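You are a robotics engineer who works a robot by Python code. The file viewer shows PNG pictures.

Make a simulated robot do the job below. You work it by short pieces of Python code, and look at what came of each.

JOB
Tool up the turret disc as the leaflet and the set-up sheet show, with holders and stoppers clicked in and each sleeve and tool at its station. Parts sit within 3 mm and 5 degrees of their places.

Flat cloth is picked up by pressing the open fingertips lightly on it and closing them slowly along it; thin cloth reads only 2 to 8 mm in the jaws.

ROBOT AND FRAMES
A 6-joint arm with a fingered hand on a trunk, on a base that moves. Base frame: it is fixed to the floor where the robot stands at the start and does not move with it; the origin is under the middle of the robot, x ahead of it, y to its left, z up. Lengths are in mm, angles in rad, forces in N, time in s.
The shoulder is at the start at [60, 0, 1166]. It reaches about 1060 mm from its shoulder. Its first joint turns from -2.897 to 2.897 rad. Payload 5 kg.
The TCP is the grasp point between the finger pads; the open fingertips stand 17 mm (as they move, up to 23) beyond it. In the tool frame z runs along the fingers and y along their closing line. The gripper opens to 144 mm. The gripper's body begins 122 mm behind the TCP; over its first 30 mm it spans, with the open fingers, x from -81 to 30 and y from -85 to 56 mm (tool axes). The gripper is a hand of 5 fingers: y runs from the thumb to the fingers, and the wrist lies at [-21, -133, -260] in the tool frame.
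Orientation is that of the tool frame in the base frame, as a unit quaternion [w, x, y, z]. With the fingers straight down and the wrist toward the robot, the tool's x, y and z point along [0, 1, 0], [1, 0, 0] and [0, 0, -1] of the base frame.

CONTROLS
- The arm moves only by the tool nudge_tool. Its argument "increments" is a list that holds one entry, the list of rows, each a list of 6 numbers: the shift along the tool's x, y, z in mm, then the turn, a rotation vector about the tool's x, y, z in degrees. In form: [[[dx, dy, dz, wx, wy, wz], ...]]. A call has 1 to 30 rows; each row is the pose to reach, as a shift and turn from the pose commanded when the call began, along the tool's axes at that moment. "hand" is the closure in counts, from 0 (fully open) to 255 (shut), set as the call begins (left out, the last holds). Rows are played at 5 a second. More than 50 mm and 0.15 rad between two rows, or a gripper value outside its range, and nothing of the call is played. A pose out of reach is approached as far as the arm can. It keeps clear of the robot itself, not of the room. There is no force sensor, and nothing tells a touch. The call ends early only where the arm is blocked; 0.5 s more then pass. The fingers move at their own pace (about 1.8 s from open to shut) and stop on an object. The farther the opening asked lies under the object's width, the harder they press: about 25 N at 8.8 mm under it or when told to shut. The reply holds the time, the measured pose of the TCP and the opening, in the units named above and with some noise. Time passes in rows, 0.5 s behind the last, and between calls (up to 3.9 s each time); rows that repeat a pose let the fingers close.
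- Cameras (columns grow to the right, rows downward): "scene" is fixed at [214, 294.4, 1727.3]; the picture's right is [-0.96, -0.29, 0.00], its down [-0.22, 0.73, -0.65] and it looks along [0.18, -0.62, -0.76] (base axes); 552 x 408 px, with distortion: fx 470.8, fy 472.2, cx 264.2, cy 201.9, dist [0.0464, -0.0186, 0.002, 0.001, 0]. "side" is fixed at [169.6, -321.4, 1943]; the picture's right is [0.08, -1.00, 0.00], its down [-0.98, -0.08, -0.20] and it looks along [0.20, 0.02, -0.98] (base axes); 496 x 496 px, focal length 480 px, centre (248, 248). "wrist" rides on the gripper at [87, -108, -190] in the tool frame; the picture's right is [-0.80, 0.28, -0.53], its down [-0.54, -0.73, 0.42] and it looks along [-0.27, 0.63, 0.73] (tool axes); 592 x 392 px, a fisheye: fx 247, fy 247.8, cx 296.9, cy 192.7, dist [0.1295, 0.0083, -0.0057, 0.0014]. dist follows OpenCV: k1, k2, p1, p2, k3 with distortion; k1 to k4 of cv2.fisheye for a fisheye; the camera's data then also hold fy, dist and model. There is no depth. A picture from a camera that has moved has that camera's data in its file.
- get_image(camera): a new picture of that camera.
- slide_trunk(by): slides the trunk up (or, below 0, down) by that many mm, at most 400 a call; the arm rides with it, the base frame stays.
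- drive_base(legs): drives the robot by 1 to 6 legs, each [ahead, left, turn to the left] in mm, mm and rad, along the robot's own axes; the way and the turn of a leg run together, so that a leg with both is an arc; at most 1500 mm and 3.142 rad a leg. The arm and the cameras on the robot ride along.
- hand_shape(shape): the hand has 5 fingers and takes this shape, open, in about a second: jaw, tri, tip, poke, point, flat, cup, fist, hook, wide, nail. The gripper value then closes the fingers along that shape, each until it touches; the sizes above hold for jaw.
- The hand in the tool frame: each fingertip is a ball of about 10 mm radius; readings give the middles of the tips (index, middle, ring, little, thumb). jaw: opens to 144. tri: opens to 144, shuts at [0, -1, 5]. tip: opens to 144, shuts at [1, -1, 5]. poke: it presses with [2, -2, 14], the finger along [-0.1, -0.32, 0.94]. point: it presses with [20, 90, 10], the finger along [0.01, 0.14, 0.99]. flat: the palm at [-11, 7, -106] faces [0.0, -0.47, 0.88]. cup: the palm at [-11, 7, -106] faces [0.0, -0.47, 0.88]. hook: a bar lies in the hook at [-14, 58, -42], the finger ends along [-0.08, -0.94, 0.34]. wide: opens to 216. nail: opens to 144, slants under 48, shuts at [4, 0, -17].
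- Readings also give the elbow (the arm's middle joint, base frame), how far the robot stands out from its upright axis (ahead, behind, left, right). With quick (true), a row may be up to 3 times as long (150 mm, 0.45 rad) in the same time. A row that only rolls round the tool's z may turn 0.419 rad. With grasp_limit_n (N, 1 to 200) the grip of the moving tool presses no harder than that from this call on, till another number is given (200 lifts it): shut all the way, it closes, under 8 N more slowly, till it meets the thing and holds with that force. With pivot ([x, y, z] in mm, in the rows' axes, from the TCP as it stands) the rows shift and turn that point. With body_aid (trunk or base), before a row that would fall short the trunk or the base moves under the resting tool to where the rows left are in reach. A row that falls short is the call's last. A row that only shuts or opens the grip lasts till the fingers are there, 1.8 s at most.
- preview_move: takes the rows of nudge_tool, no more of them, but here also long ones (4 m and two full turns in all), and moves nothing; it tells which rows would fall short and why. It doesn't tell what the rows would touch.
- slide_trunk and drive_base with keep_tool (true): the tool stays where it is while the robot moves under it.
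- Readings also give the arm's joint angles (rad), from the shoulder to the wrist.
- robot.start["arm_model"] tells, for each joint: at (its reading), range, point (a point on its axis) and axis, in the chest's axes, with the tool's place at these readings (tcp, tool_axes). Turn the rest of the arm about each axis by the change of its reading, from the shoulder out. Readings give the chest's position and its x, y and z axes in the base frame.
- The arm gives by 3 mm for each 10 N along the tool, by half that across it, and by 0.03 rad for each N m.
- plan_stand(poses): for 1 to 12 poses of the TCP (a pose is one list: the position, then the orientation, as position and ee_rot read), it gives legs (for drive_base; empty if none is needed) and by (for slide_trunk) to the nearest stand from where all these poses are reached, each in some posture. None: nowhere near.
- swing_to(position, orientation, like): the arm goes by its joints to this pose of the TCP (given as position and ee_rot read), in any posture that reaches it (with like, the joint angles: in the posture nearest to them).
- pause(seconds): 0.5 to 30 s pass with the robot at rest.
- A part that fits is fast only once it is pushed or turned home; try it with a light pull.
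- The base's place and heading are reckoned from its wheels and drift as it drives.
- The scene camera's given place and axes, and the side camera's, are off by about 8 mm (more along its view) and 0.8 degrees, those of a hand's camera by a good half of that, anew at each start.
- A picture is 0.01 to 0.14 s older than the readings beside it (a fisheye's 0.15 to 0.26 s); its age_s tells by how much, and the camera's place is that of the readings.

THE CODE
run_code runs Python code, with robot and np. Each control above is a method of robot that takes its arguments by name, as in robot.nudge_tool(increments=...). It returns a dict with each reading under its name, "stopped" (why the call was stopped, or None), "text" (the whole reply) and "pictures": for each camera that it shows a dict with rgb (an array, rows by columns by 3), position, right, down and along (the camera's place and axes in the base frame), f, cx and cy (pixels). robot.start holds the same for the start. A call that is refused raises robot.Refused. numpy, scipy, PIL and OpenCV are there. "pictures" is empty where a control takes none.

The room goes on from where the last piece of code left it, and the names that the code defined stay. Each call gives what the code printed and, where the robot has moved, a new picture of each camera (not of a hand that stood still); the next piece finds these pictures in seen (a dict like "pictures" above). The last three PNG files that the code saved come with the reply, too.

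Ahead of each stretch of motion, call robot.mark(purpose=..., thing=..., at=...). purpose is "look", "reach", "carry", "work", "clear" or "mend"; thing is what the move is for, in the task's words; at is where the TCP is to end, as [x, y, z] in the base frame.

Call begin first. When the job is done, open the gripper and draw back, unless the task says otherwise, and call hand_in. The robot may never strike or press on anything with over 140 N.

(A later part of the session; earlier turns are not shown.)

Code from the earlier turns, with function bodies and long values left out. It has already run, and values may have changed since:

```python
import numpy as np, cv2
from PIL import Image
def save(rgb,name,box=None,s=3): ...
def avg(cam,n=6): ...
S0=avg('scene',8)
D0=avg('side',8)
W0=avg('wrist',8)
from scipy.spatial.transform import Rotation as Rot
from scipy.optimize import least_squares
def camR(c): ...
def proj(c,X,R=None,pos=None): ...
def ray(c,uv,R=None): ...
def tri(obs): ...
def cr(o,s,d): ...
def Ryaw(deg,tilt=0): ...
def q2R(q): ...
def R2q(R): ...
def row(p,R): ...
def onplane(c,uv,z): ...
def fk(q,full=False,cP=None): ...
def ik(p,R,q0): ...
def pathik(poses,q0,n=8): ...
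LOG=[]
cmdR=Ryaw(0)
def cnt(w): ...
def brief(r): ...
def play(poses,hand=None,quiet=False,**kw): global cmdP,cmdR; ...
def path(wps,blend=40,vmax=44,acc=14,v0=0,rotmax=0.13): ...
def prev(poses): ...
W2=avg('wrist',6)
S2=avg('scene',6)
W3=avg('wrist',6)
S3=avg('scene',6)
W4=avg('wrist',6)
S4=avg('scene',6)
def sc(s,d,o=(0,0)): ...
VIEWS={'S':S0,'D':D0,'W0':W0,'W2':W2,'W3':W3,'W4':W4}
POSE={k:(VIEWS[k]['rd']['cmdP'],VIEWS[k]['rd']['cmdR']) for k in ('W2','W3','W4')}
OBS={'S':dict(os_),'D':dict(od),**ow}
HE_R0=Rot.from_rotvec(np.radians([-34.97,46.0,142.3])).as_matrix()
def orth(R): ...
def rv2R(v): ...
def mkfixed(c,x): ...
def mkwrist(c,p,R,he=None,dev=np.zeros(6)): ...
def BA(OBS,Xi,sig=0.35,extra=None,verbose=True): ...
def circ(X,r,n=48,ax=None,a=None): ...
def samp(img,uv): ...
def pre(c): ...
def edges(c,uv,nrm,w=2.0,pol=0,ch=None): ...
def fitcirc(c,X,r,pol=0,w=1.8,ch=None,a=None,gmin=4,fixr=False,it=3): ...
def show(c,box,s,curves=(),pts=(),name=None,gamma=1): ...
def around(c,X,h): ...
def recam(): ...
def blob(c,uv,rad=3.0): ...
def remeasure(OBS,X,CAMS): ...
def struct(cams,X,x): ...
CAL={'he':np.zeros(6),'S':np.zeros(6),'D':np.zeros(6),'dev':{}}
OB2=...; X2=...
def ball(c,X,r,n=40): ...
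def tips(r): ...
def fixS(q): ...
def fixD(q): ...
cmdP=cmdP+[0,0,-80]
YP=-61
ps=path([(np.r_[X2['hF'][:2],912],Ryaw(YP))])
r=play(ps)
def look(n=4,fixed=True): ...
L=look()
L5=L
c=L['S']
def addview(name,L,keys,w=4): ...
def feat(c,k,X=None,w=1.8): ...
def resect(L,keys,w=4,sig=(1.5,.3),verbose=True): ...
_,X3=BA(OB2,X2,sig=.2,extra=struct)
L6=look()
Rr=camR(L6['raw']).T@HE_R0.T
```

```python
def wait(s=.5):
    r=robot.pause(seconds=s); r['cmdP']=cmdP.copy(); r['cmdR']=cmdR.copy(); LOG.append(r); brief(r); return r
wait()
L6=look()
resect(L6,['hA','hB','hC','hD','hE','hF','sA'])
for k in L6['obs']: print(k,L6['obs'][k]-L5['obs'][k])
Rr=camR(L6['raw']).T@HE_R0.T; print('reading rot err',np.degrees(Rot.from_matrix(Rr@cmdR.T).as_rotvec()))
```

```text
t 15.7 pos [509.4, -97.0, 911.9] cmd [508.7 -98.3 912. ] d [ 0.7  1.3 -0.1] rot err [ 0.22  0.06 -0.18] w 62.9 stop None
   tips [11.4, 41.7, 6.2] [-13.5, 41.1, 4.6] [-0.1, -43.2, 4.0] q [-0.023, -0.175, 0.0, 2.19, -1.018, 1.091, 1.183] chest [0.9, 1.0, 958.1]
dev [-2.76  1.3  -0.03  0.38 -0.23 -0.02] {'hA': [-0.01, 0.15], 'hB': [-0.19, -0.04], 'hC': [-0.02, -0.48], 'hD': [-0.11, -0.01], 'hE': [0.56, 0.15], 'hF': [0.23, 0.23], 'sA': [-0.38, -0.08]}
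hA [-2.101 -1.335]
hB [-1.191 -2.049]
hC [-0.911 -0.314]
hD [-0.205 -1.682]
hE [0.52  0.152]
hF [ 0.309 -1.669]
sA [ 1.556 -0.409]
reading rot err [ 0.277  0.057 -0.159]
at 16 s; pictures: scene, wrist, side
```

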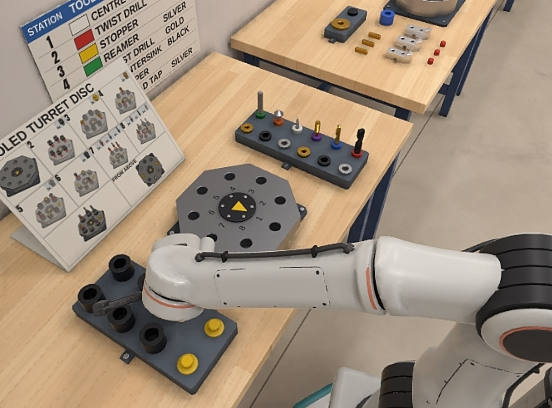

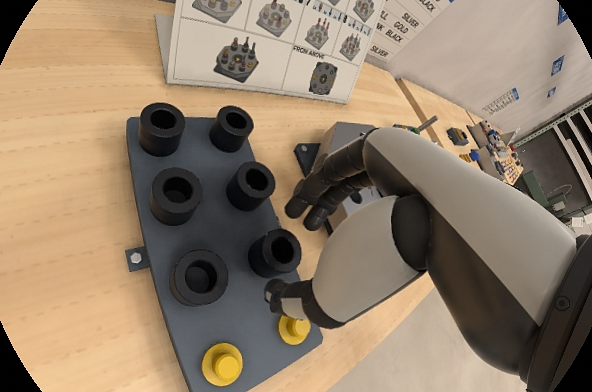

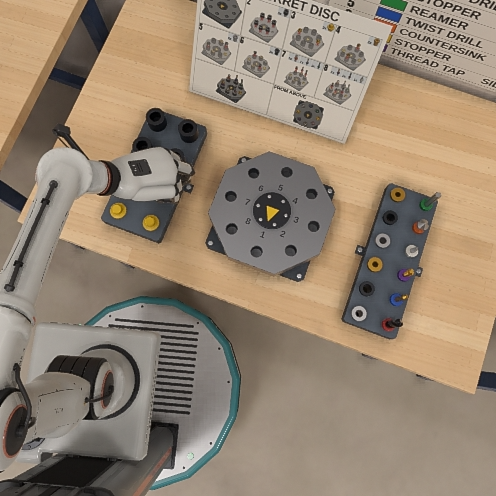

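```python
# fingertip centres in the wrist picture
def fittip(c,X,a0,a1,r=9.5):
    d=np.array(X)-c['position']; d/=np.linalg.norm(d); u=proj(c,X)[0]
    rp=np.linalg.norm(proj(c,ball(c,X,r))-u,axis=1).mean(); a=np.radians(np.linspace(a0,a1,25)); n=np.c_[np.cos(a),np.sin(a)]
    for it in range(3):
        dd,g=edges(c,u+rp*n,n,3,1); m=g>10
        x=np.linalg.lstsq(np.c_[n,np.ones(len(n))][m],dd[m],rcond=None)[0]; u=u+x[:2]; rp+=x[2]
    return u,rp
c=L6['W']; T=tips(LOG[-1])
tipuv=[fittip(c,T[i],10,220) for i in (0,1)]; print(tipuv,proj(c,np.array(T[:2])))
for k in ('W5',): POSE.pop(k); OB2.pop(k); VIEWS.pop(k)
VIEWS['W6']=L6['raw']; POSE['W6']=(L6['p'],L6['R']); OB2['W6']=L6['obs']
LAG={'W2':np.array([.96,.19,-.19]),'W3':np.array([.6,.8,0]),'W4':np.array([.42,.91,0])}
for k,d in LAG.items(): POSE[k]=(VIEWS[k]['rd']['cmdP']-3.0*d,VIEWS[k]['rd']['cmdR'])
tt=np.array(LOG[-1]['fingertips'][:2])
def BA2(OBS,Xi,sig=0.2,verbose=True):
    names=[k for k in Xi if sum(k in o for o in OBS.values())>=2]
    wv=[k for k in OBS if k[0]=='W']
    x0=np.r_[CAL['he'],CAL['S'],CAL['D'],np.concatenate([CAL['dev'].get(k,np.zeros(6)) for k in wv]),np.concatenate([Xi[k] for k in names])]
    def unpack(x):
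        cams={'S':mkfixed(S0,x[6:12]),'D':mkfixed(D0,x[12:18])}
        for i,k in enumerate(wv): cams[k]=mkwrist(W0,*POSE[k],x[:6],x[18+6*i:24+6*i])
        return cams,dict(zip(names,x[18+6*len(wv):].reshape(-1,3)))
    def f(x,det=False):
        cams,X=unpack(x); res=[];dd={}
        for v,o in OBS.items():
            ks=[k for k in o if k in X]
            e=proj(cams[v],np.array([X[k] for k in ks]))-np.array([o[k] for k in ks]); dd[v]=dict(zip(ks,e))
            w=np.array([0.2 if k.endswith('tip') else 1 for k in ks])[:,None]
            res.append((e*w).ravel()/sig)
        ch=mkwrist(W0,np.zeros(3),np.eye(3),x[:6]); e=proj(ch,tt)-np.array([t[0] for t in tipuv]); dd['tips']={'i':e[0],'m':e[1]}
        if det: return dd
        res.append(e.ravel()/.7)
        res.append(x[:6]/[3,3,3,.4,.4,.4]); res.append(x[6:18]/np.tile([7,7,7,.6,.6,.6],2))
        for i,k in enumerate(wv): res.append(x[18+6*i:24+6*i]/(np.array([.7,.7,.7,.15,.15,.15])*(2.5 if k in('W0','W2','W3','W4') else 1)))
        res.append(struct(cams,X,x))
        return np.concatenate(res)
    s=least_squares(f,x0,loss='soft_l1',f_scale=2)
    cams,X=unpack(s.x); x=s.x
    CAL['he']=x[:6];CAL['S']=x[6:12];CAL['D']=x[12:18]; CAL['dev']={k:x[18+6*i:24+6*i] for i,k in enumerate(wv)}
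    if verbose:
        print('he',x[:6],'\nS',x[6:12],'\nD',x[12:18])
        for k in wv: print(k,CAL['dev'][k])
        for v,d in f(x,True).items(): 
            e=np.array(list(d.values())); print(v,len(e),'rms',np.sqrt((e**2).mean()).round(2),{k:a.round(1).tolist() for k,a in d.items() if np.abs(a).max()>.6})
    return X
X3=BA2(OB2,X2); CAMS=recam()
for k in ('H1','H5','hF','hA','g1'): print(k,X3[k].round(1),(X3[k]-X2[k]).round(1))
X2=X3
def intool(L,X,dev=None):
    dev=L['dev'] if dev is None else dev
    return (rv2R(np.radians(dev[3:]))@L['R']).T@(np.array(X)-L['p']-dev[:3])
resect(L6,['hA','hB','hC','hD','hE','hF','sA']); print(intool(L6,X2['hF']))
```

```text
[(array([294.271, 209.248]), np.float64(9.581330113796398)), (array([312.343, 222.401]), np.float64(8.874538565094868))] [[294.743 209.492]
 [314.095 221.784]]
he [-0.75   4.304  0.965  0.117 -0.157 -0.098] 
S [ 6.006 -7.49  -3.172  0.007 -0.225 -0.236] 
D [-5.07  -5.361  8.297 -0.289 -0.039  0.019]
W2 [ 1.63   0.252 -0.402 -0.028 -0.062  0.039]
W3 [ 1.252  0.36   1.034 -0.167  0.206 -0.005]
W4 [ 0.77   2.853 -0.315 -0.162 -0.18   0.064]
W0 [-1.352  0.37  -0.378 -0.151 -0.136  0.032]
W6 [-0.363 -0.411 -0.025  0.11  -0.019 -0.02 ]
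S 28 rms 0.19 {'redtip': [0.1, -1.2]}
D 28 rms 0.16 {'redtip': [0.1, -0.7]}
W2 17 rms 0.06 {}
W3 19 rms 0.23 {'redtip': [-0.9, 0.8]}
W4 16 rms 0.1 {}
W0 8 rms 0.11 {}
W6 7 rms 0.13 {}
tips 2 rms 0.61 {'i': [-0.7, 0.6], 'm': [0.8, -0.3]}
H1 [ 380.6 -333.7  881.2] [ 1.3 -4.  -0.9]
H5 [ 577.  -389.1  881.1] [ 1.5 -4.5 -0.9]
hF [ 510.9 -102.2  889. ] [ 2.2 -3.9 -1.2]
hA [687.9 -65.1 888.9] [ 2.4 -4.3 -1.2]
g1 [ 551.2 -657.5  861.9] [ 0.8 -4.8 -0.5]
dev [-0.4  -0.49 -0.14  0.22 -0.08 -0.  ] {'hA': [-0.01, 0.1], 'hB': [-0.1, -0.02], 'hC': [-0.0, -0.26], 'hD': [-0.06, -0.0], 'hE': [0.22, 0.08], 'hF': [0.07, 0.12], 'sA': [-0.13, -0.04]}
[ 0.541  4.315 22.874]
at 16 s; pictures: none, as the robot has not moved
```

```python
ims=[]
c=fixD(avg('side',8)); T=tips(LOG[-1])
ims.append(show(c,around(c,cmdP,32),10,[ball(c,T[i],9.5,20) for i in (0,1,4)]+[(circ(X2['hF'],22.9),0)],gamma=.55))
T0=[np.array([-121.5,-429.5,1108.7])+Ryaw(0)@np.array(t) for t in robot.start['fingertips']]
c=CAMS['D']; ims.append(show(c,(285,432,349,496),10,[ball(c,t,9.5,20) for t in T0],gamma=.55))
c=CAMS['S']; ims.append(show(c,(488,120,552,184),10,[ball(c,t,9.5,20) for t in T0],gamma=.55))
Image.fromarray(np.hstack(ims)).save('a.png')
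ims=[]
for q,W in ((S2,W2),(S3,W3),(S4,W4)):
    c=fixS(q); T=tips(W['rd'])
    ims.append(show(c,around(c,W['rd']['cmdP'],42),7,[ball(c,T[i],9.5,20) for i in (0,1,4)],gamma=.6))
Image.fromarray(np.hstack(ims)).save('b.png')
c=L6['Wr']; T=tips(LOG[-1]);c=L6['W']
show(c,(240,170,360,330),7,[ball(c,T[i],9.5) for i in (0,1)]+[ball(c,T[4],10.5)],name='c.png',gamma=.6);
```

```text
at 16 s; pictures: a.png, b.png, c.png
```

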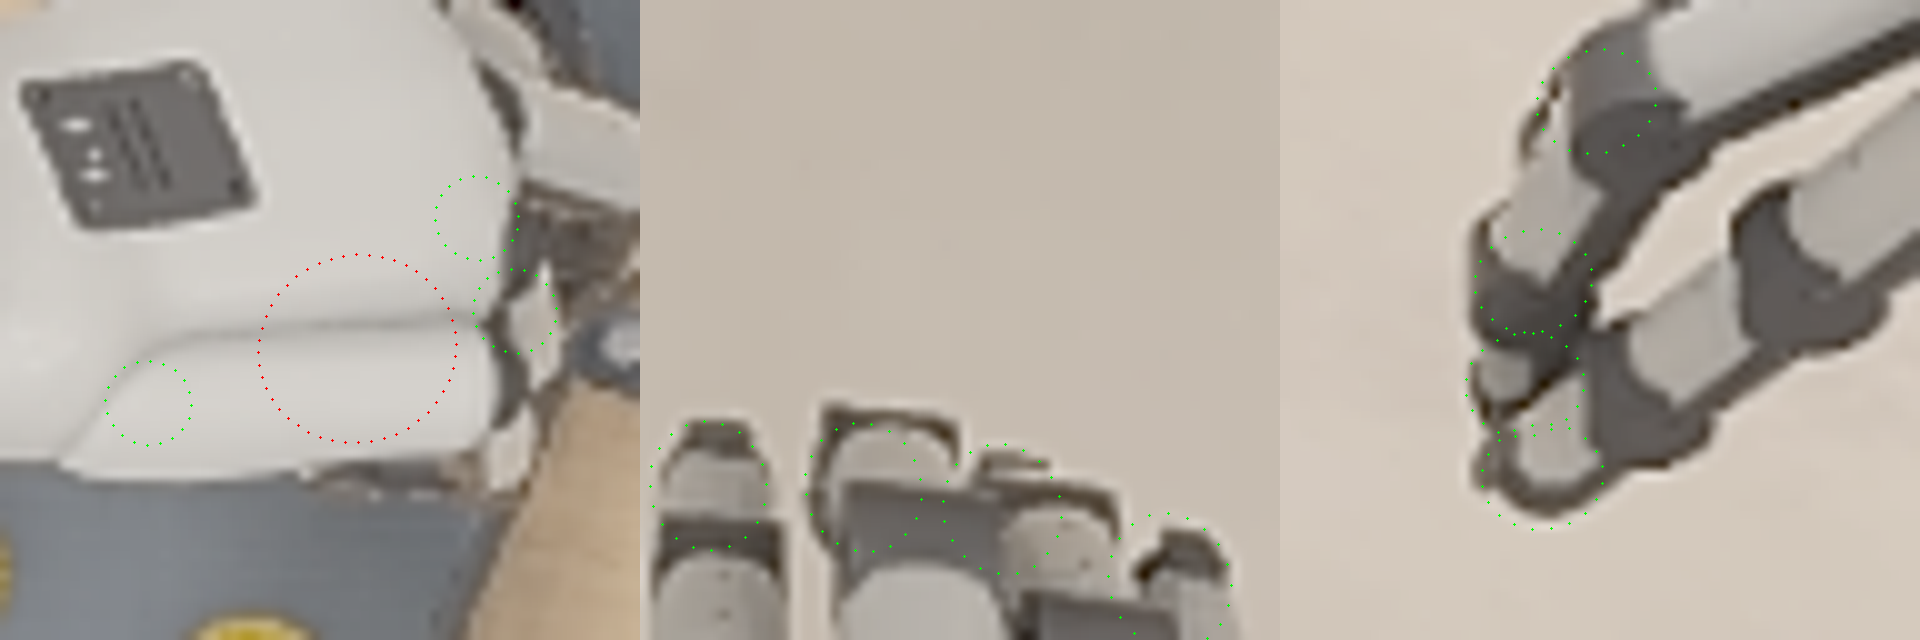

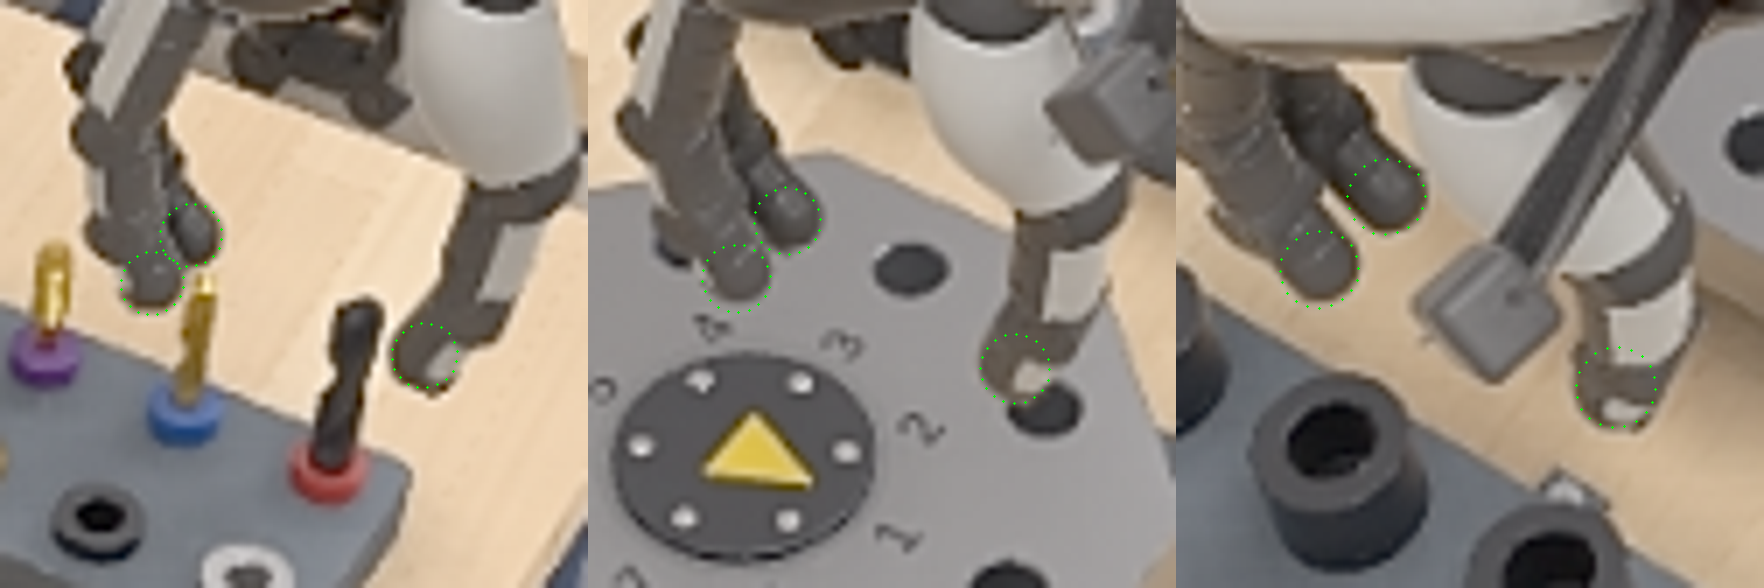

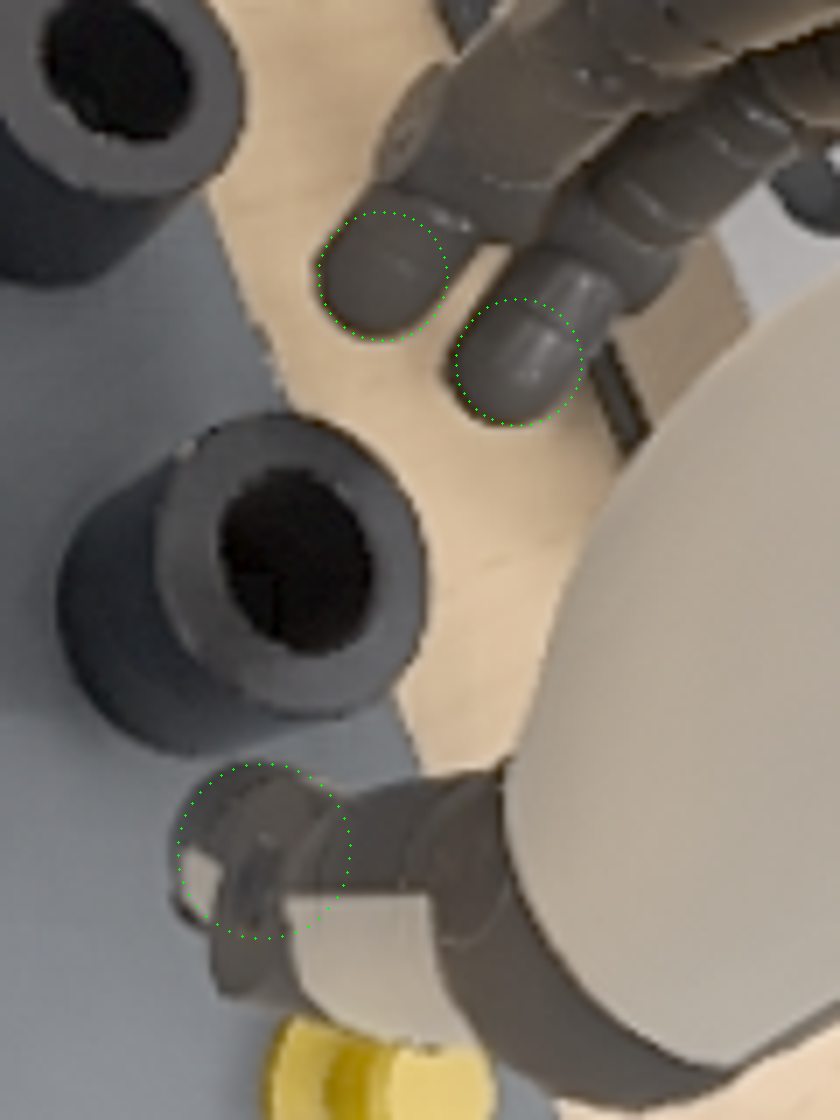

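```python
G=np.array([510.3,-101.3,880.])
ps=path([(np.r_[G[:2],900],Ryaw(YP),15),(G,Ryaw(YP),12)],blend=8)
r=play(ps)
r=play([(G,Ryaw(YP))],hand=255)
L7=look()
resect(L7,['hA','hB','hC','hD','hE','sA']); print(intool(L7,X2['hF']))
c=L7['Wr']; f=feat(c,'hF',w=3); print(f['off'],f['r'],f['rms'])
show(c,(220,170,360,330),7,[circ(X2['hF'],13),circ(X2['hF'],22.9),circ(X2['hF']-[0,0,35],22.9)]+[(ball(c,t,9.5,24),0) for t in np.array(tips(r))[[0,1,4]]],name='a.png',gamma=.6);
```

```text
t 16.8 pos [509.6, -101.1, 876.9] cmd [ 510.3 -101.3  880. ] d [-0.7  0.2 -3.1] rot err [ 0.22  0.06 -0.15] w 62.9 stop None
   tips [11.4, 41.7, 6.2] [-13.5, 41.1, 4.6] [-0.1, -43.2, 4.0] q [-0.01, -0.131, 0.0, 2.236, -1.037, 1.004, 1.272] chest [1.1, 1.0, 958.1]
   !! joints allow a turn about the tool's z of: [2.967, -0.524]
t 18.7 pos [508.6, -100.5, 878.6] cmd [ 510.3 -101.3  880. ] d [-1.7  0.8 -1.4] rot err [ 0.28 -0.16 -0.15] w 37.1 stop None
   tips [12.4, 28.2, 5.4] [-13.4, 24.9, 5.8] [0.7, -32.8, 4.2] q [-0.012, -0.134, 0.0, 2.238, -1.038, 1.004, 1.278] chest [1.0, 1.0, 958.1]
   !! joints allow a turn about the tool's z of: [2.967, -0.524]
dev [-1.22 -1.43 -0.78  0.18 -0.05  0.03] {'hA': [-0.13, -0.02], 'hB': [0.04, 0.06], 'hC': [-0.06, 0.04], 'hD': [0.06, 0.03], 'hE': [0.24, -0.08], 'sA': [-0.13, 0.0]}
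[ 1.837  0.402 -9.751]
[-0.321  0.162] 13.03627871069229 0.2987469913848739
at 19 s; pictures: scene, wrist, side, a.png
```

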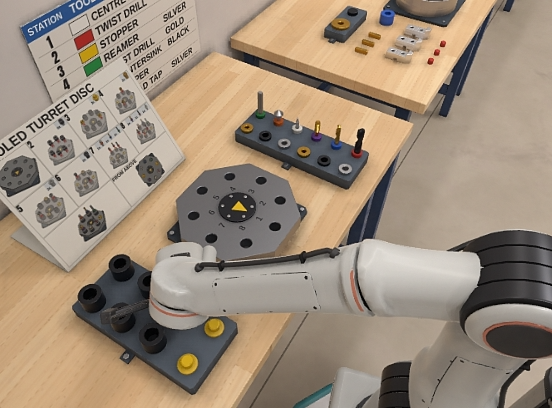

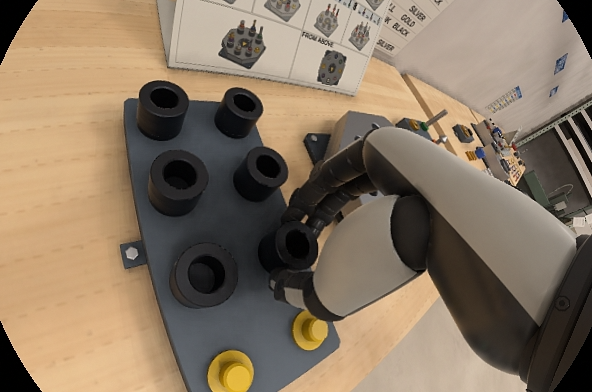

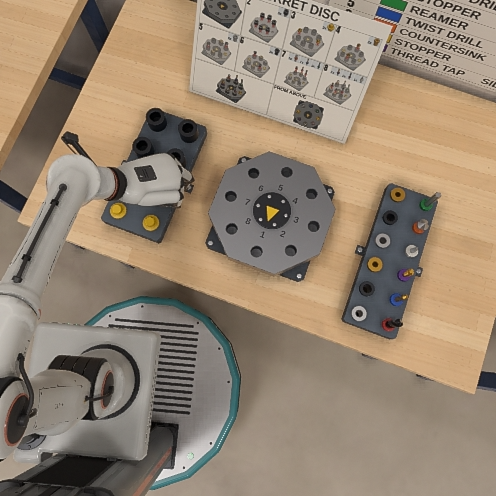

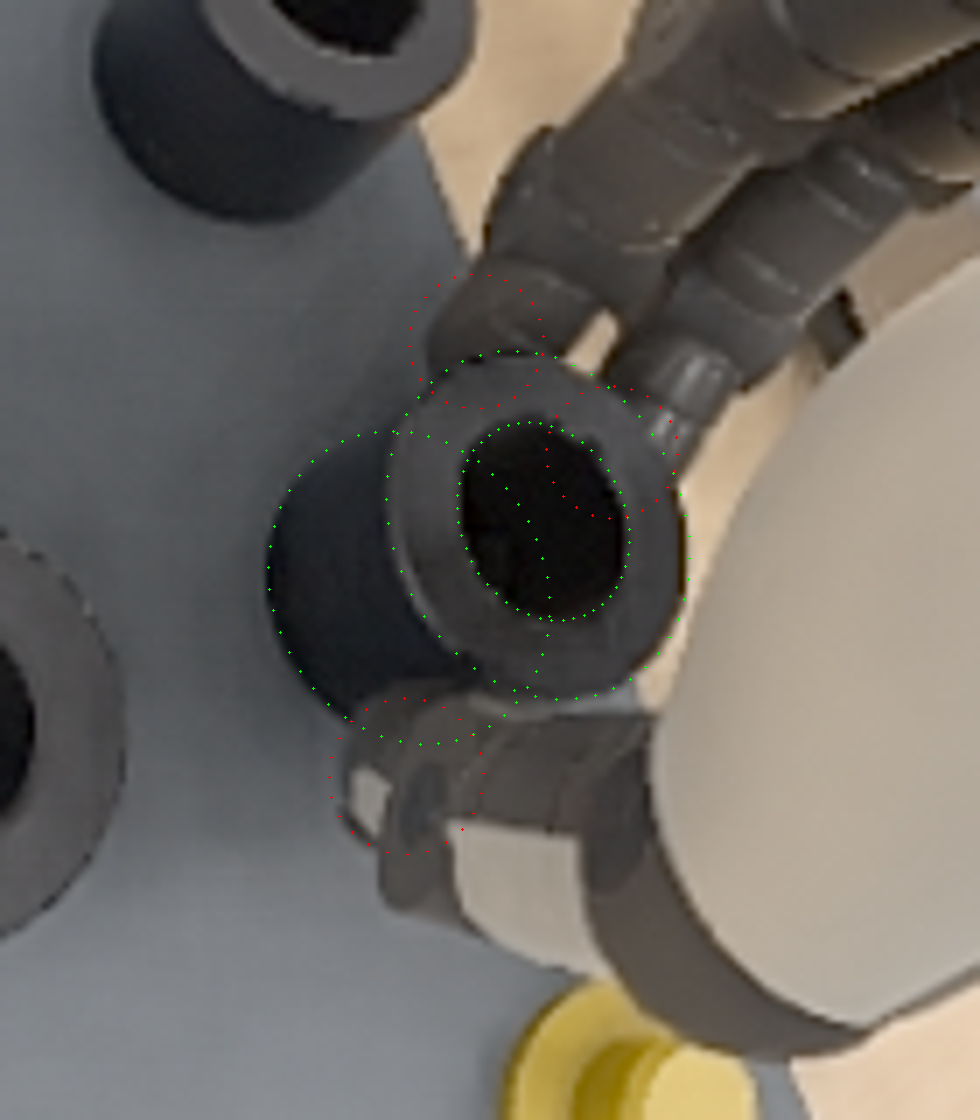

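```python
H8=X2['H8']
robot.mark(purpose='carry',thing='holder for station 8',at=[float(H8[0]),float(H8[1]),908])
YD=-16
off=np.array([1.8,0.4,0])
tgt=np.r_[H8[:2],955]-Ryaw(YD)@off
ps=path([(np.r_[G[:2],920],Ryaw(YP),14),(np.r_[G[:2],972],Ryaw(YP),30),(np.r_[tgt[:2],972],Ryaw(YD)),(tgt,Ryaw(YD),15)],blend=[5,25,15])
r=play(ps+ps[-1:])
L8=look(6)
c=L8['W']; show(c,(180,130,400,380),5,[circ(X2['H%d'%i],13,24) for i in range(1,9)],name='a.png',gamma=.6)
c=L8['S']; show(c,around(c,cmdP-[0,0,25],45),12,name='b.png',gamma=.6);
```

```text
t 21.8 pos [426.4, -272.9, 954.0] cmd [ 428.1 -274.   955. ] d [-1.7  1.1 -1. ] rot err [ 0.23 -0.11 -0.1 ] w 35.8 stop None
   tips [12.4, 28.2, 5.4] [-13.4, 24.9, 5.8] [-0.1, -30.9, 4.1] q [0.836, -0.265, 0.0, 2.164, 0.269, 0.859, -1.061] chest [0.8, 0.5, 958.1]
   !! joints allow a turn about the tool's z of: [4.363, -1.571]
at 22 s; pictures: scene, wrist, side, a.png, b.png
```

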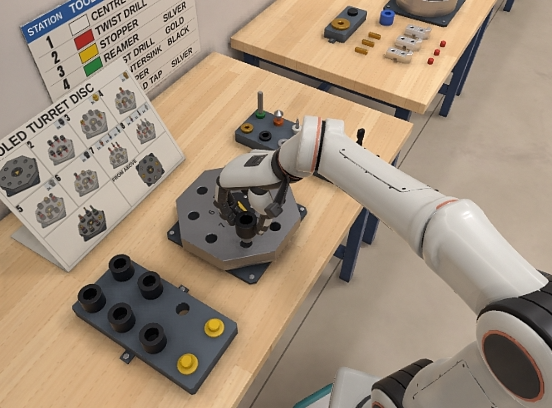

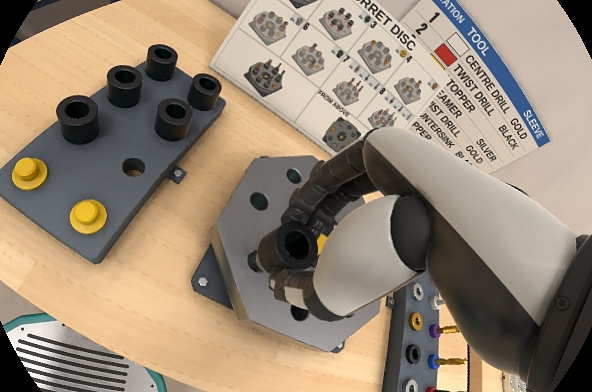

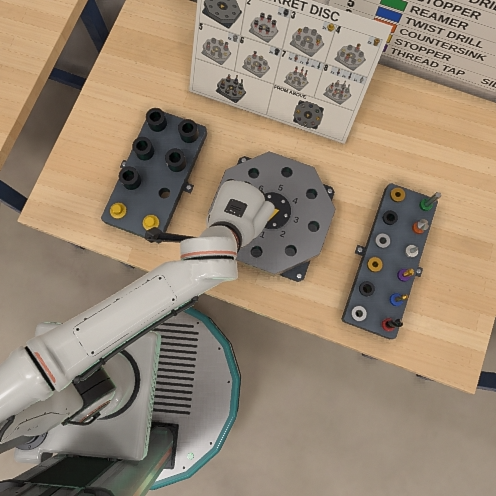

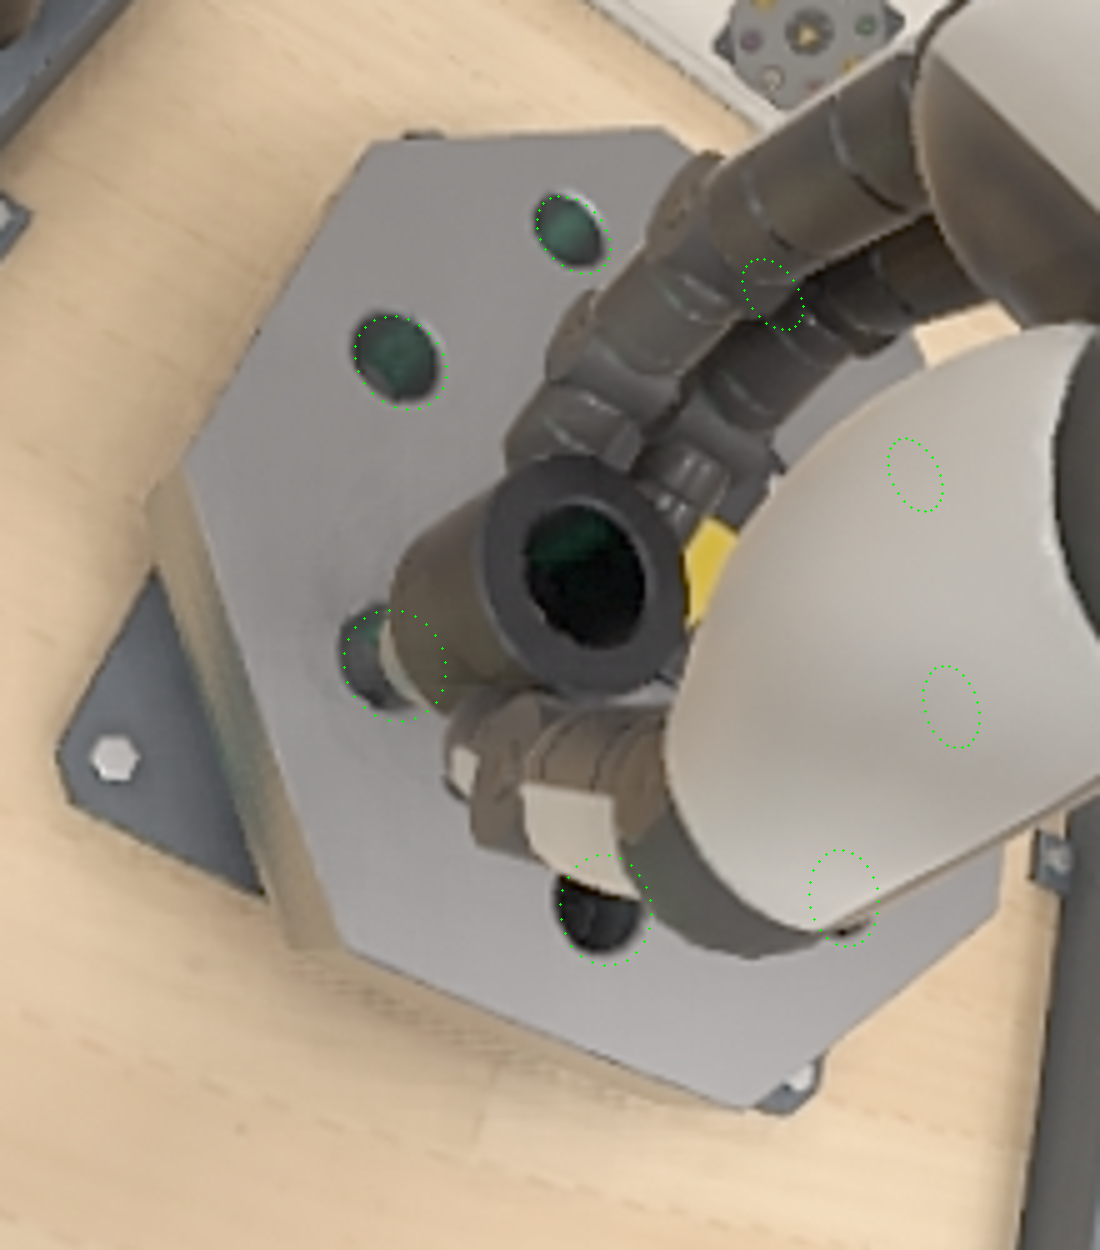

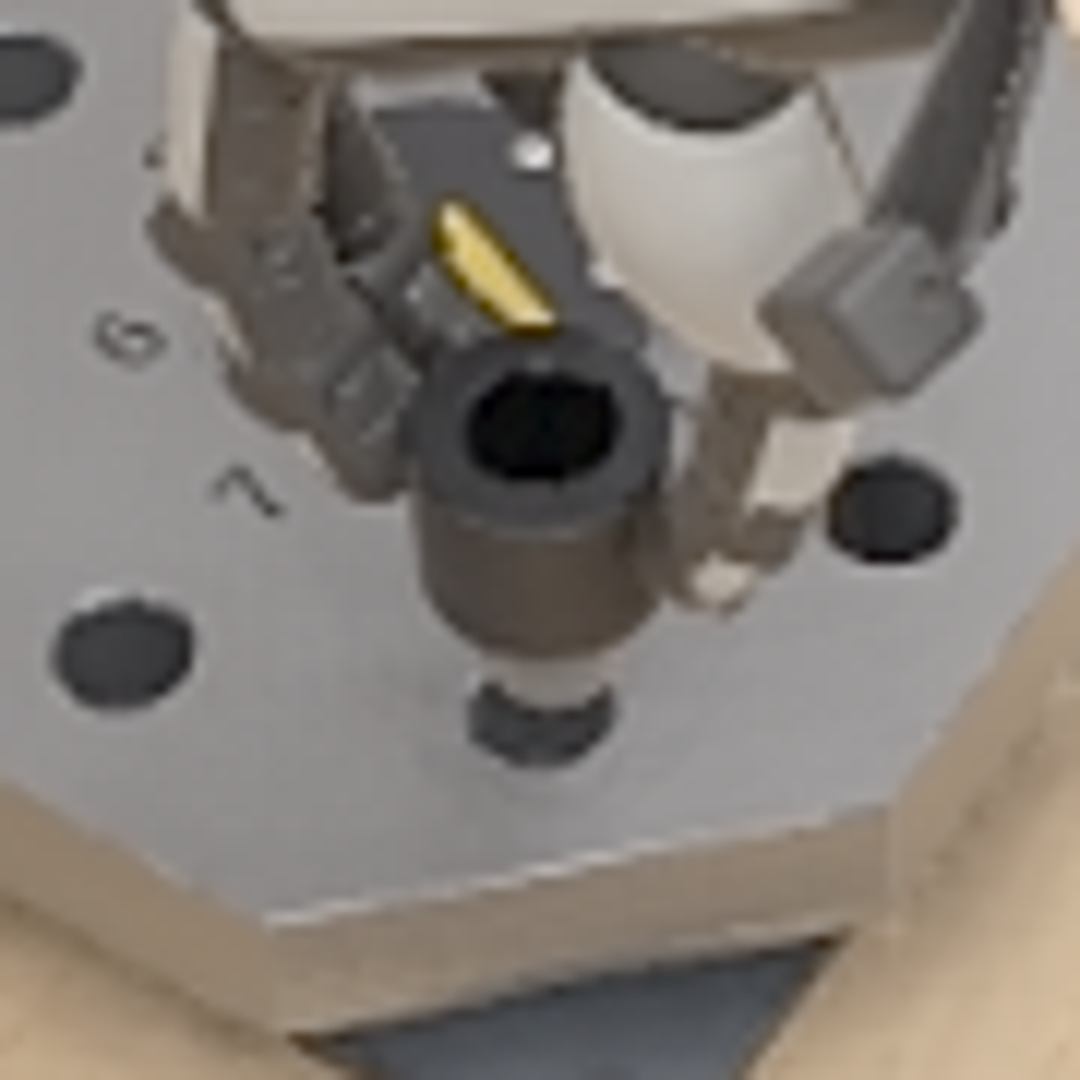

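```python
resect(L8,['hA','hB','hC','hD','hE','sA','sB','H6','H7','v1','g2','b2','v2'])
def addBA(name,L):
    VIEWS[name]=L['raw']; POSE[name]=(L['p'],L['R']); OB2[name]=dict(L['obs']); CAL['dev'][name]=L['dev']
addBA('W8',L8); addBA('W7',L7)
X3=BA2(OB2,X2); CAMS=recam()
for k in ('H1','H5','hF','hA','g1'): print(k,X3[k].round(1),(X3[k]-X2[k]).round(1))
X2=X3
def refresh(L):
    L['W']=mkwrist(L['raw'],L['p'],L['R'])
    if 'S' in L:
        a=mkfixed(S0,CAL['S']); b=mkfixed(D0,CAL['D'])
        for k in('position','right','down','along'): L['S'][k]=a[k]; L['D'][k]=b[k]
refresh(L8); resect(L8,['hA','hB','hC','hD','hE','sA','sB','H6','H7','v1','g2','b2','v2'])
def axR(t): return rv2R(np.radians([t[0],t[1],0]))
def fitpart(views,x0,prior=(3,3,3,3,3),w0=3,verbose=True,its=3):
    """views: list of (cam, [(dz,r,a0,a1,pol/ch)], weight); angles in deg relative to the azimuth toward the camera; dz relative to the reference point"""
    x=np.array(x0,float)
    for it in range(its):
        M=[]
        for c,cs,wt in views:
            az=np.arctan2(*(c['position']-x[:3])[1::-1])
            for dz,r,a0,a1,pol in cs:
                a=az+np.radians(np.arange(a0,a1,7.5)); loc=circ([0,0,dz],r,a=a); R=axR(x[3:])
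                uv=proj(c,loc@R.T+x[:3]); t=proj(c,circ([0,0,dz],r,a=a+.01)@R.T+x[:3])-uv
                n=np.stack([t[:,1],-t[:,0]],1); n/=np.linalg.norm(n,axis=1)[:,None]
                dr=proj(c,circ([0,0,dz],r+1,a=a)@R.T+x[:3])-uv; n*=np.sign((n*dr).sum(1))[:,None]
                ww=(w0 if it==0 else 1.3)*(1 if c.get('model')=='fisheye' else .6)+.3
                d,g=edges(c,uv,n,ww,pol if np.isscalar(pol) else 0,None if np.isscalar(pol) else pol); m=g>3
                if m.sum()>1: M.append((c,loc[m],(uv+n*d[:,None])[m],n[m],wt,(dz,r)))
        def f(y,det=False):
            R=axR(y[3:]); rs=[((proj(c,loc@R.T+y[:3])-u)*n).sum(1)*wt for c,loc,u,n,wt,_ in M]
            if det: return rs
            return np.r_[np.concatenate(rs)/.35,(y-x0)/np.array(prior)]
        s=least_squares(f,x,loss='cauchy',f_scale=1.2); x=s.x
    if verbose:
        print('part',x.round(2),' '.join('%s n%d %.2f/%.2f;'%(m[5],len(r),np.median(r),np.median(np.abs(r-np.median(r)))) for m,r in zip(M,f(x,True))))
    return x,M
def pcirc(x,dz,r,n=36): return circ([0,0,dz],r,n)@axR(x[3:]).T+x[:3]
HOLD_W=[(0,13,-180,180,1),(0,22.9,-180,180,0),(-35,22.9,-75,20,1)]
HOLD_S=[(0,13,-180,180,1),(0,22.9,-180,180,0),(-35,22.9,-70,70,1)]
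x0=np.r_[cmdP+L8['dev'][:3]+cmdR@np.array([1.8,.4,-9.7]),0,0]
xw,M=fitpart([(L8['Wr'],HOLD_W,1)],x0,prior=(3,3,1,3,3))
xs,M=fitpart([(L8['S'],HOLD_S,1)],x0,prior=(3,3,.3,3,3))
xp,M=fitpart([(L8['Wr'],HOLD_W,1),(L8['S'],HOLD_S,1)],x0,prior=(3,3,1,3,3))
print('hole',X2['H8'],'x0',x0)
cv=[pcirc(xp,0,13),pcirc(xp,0,22.9),pcirc(xp,-35,22.9),(pcirc(xp,-61,12),0),(circ(X2['H8'],13,24),2)]
a=show(L8['Wr'],(235,205,335,305),9,cv,gamma=.6); c=L8['S']; b=show(c,around(c,cmdP-[0,0,25],25),18,cv,gamma=.6)
Image.fromarray(np.hstack([a,b])).save('a.png')
```

```text
dev [-2.35 -0.71  2.67  0.15 -0.02  0.1 ] {'hA': [0.21, 0.09], 'hB': [0.1, -0.07], 'hC': [-0.14, 0.1], 'hD': [-0.1, 0.0], 'hE': [-0.2, 0.01], 'sA': [0.03, -0.04], 'sB': [-0.03, -0.13], 'H6': [0.07, 0.09], 'H7': [0.22, 0.1], 'v1': [0.07, -0.18], 'g2': [-0.26, -0.27], 'b2': [0.06, 0.03], 'v2': [-0.01, 0.24]}
he [-0.811  3.656 -0.066  0.157 -0.07  -0.199] 
S [ 5.944 -7.005 -2.491  0.043 -0.247 -0.163] 
D [-4.424 -4.6    8.867 -0.281 -0.057  0.087]
W2 [ 3.144  0.663 -0.886 -0.108 -0.105 -0.001]
W3 [ 2.622  0.938  0.529 -0.239  0.143 -0.031]
W4 [ 1.919  3.497 -0.534 -0.208 -0.218  0.039]
W0 [-0.698  0.345 -0.29  -0.203 -0.18   0.005]
W6 [ 0.338  0.152 -0.298  0.096  0.016 -0.038]
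W8 [-0.88  -0.059  2.124  0.087 -0.071  0.073]
W7 [-0.493 -0.786 -0.878  0.065  0.055 -0.014]
S 28 rms 0.19 {'redtip': [0.1, -1.2]}
D 28 rms 0.16 {'redtip': [0.1, -0.7]}
W2 17 rms 0.06 {}
W3 19 rms 0.23 {'redtip': [-0.9, 0.8]}
W4 16 rms 0.1 {}
W0 8 rms 0.1 {}
W6 7 rms 0.12 {}
W8 13 rms 0.1 {}
W7 6 rms 0.07 {}
tips 2 rms 0.61 {'i': [-0.5, 0.6], 'm': [0.9, -0.3]}
H1 [ 381.6 -332.5  881.5] [1.  1.2 0.3]
H5 [ 578.2 -387.8  881.4] [1.2 1.4 0.3]
hF [ 511.6 -100.9  889.5] [0.8 1.3 0.5]
hA [688.5 -63.4 889.5] [0.7 1.6 0.7]
g1 [ 552.8 -656.3  861.9] [ 1.6  1.2 -0. ]
dev [-0.93 -0.11  2.17  0.1  -0.07  0.08] {'hA': [0.19, 0.08], 'hB': [0.09, -0.08], 'hC': [-0.1, 0.09], 'hD': [-0.06, -0.01], 'hE': [-0.18, 0.02], 'sA': [0.02, -0.02], 'sB': [-0.03, -0.1], 'H6': [0.03, 0.05], 'H7': [0.14, 0.07], 'v1': [0.05, -0.11], 'g2': [-0.18, -0.19], 'b2': [0.05, 0.02], 'v2': [-0.0, 0.16]}
part [ 427.24 -271.56  967.22   -0.15    0.97] (0, 13) n48 -0.05/0.23; (0, 22.9) n33 0.12/0.33; (-35, 22.9) n12 -0.03/0.06;
part [ 427.12 -270.59  966.86    2.08    0.37] (0, 13) n48 -0.02/0.17; (0, 22.9) n44 0.01/0.33; (-35, 22.9) n19 0.02/0.13;
part [ 427.51 -271.88  966.41    0.13    0.77] (0, 13) n46 -0.13/0.16; (0, 22.9) n34 -0.10/0.40; (-35, 22.9) n12 0.04/0.12; (0, 13) n48 -0.08/0.33; (0, 22.9) n42 0.29/0.23; (-35, 22.9) n18 -0.56/0.11;
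hole [ 429.953 -271.106  881.427] x0 [ 428.034 -272.491  966.87     0.       0.   ]
at 22 s; pictures: a.png
```

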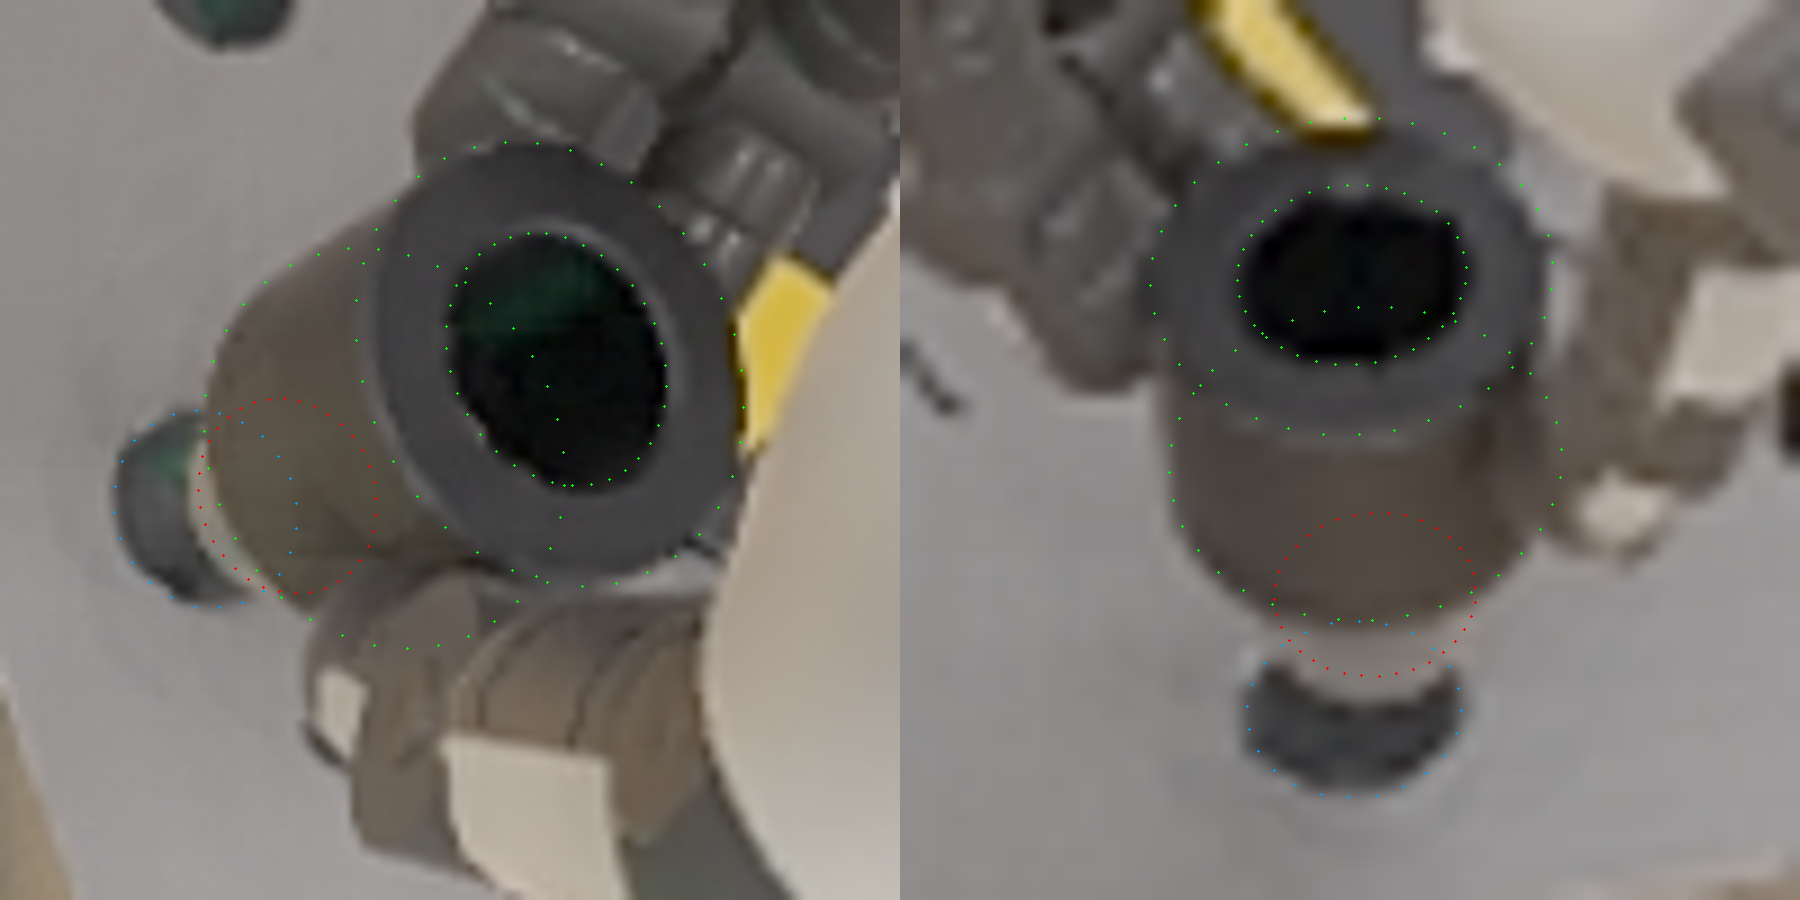

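```python
t=cmdP+[2.5,0.2,-13]
ps=path([(t,cmdR,8)])
r=play(ps+ps[-1:]*3)
L9=look(6)
KEYS=['hA','hB','hC','hD','hE','sA','sB','H6','H7','v1','g2','b2','v2']
resect(L9,KEYS)
x0=np.r_[cmdP+L9['dev'][:3]+cmdR@np.array([1.8,.4,-9.7]),0,0]
xw,M=fitpart([(L9['Wr'],HOLD_W,1)],x0,prior=(3,3,1,3,3))
xs,M=fitpart([(L9['S'],HOLD_S,1)],x0,prior=(3,3,.3,3,3))
xp,M=fitpart([(L9['Wr'],HOLD_W,1),(L9['S'],HOLD_S,1)],x0,prior=(3,3,1,3,3))
print('hole',X2['H8'],'x0',x0)
cv=[pcirc(xp,0,13),pcirc(xp,0,22.9),pcirc(xp,-35,22.9),(pcirc(xp,-64,12),0),(circ(X2['H8'],13,24),2)]
a=show(L9['Wr'],(235,205,335,305),9,cv,gamma=.6); c=L9['S']; b=show(c,around(c,cmdP-[0,0,25],25),18,cv,gamma=.6)
Image.fromarray(np.hstack([a,b])).save('a.png')
```

```text
t 22.9 pos [429.4, -271.9, 942.4] cmd [ 430.6 -273.8  942. ] d [-1.2  1.9  0.4] rot err [ 0.09  0.07 -0.26] w 35.8 stop None
   tips [12.4, 28.2, 5.4] [-13.4, 24.9, 5.8] [-0.1, -30.9, 4.1] q [0.829, -0.253, 0.0, 2.183, 0.29, 0.82, -1.063] chest [0.8, 0.5, 958.1]
   !! joints allow a turn about the tool's z of: [0.175, -1.571]
dev [-0.75  0.26  0.48 -0.05  0.05 -0.11] {'hA': [0.17, 0.03], 'hB': [-0.1, 0.03], 'hC': [-0.06, 0.06], 'hD': [0.02, -0.06], 'hE': [-0.13, 0.11], 'sA': [0.01, 0.01], 'sB': [-0.08, -0.21], 'H6': [0.16, 0.2], 'H7': [0.09, -0.02], 'v1': [0.03, -0.12], 'g2': [0.07, -0.04], 'b2': [-0.16, -0.06], 'v2': [0.0, 0.1]}
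part [ 430.16 -271.26  952.03   -0.14    0.89] (0, 13) n46 -0.01/0.17; (0, 22.9) n32 0.11/0.32; (-35, 22.9) n13 -0.05/0.13;
part [ 430.09 -271.63  952.19    1.08   -0.29] (0, 13) n48 -0.01/0.12; (0, 22.9) n40 0.03/0.22; (-35, 22.9) n18 0.01/0.06;
part [ 430.12 -271.34  952.12    0.21    0.69] (0, 13) n47 -0.03/0.24; (0, 22.9) n36 0.12/0.45; (-35, 22.9) n13 0.01/0.12; (0, 13) n48 0.02/0.14; (0, 22.9) n40 0.03/0.19; (-35, 22.9) n18 -0.00/0.12;
hole [ 429.953 -271.106  881.427] x0 [ 430.708 -271.93   952.183    0.       0.   ]
at 23 s; pictures: scene, wrist, side, a.png
```

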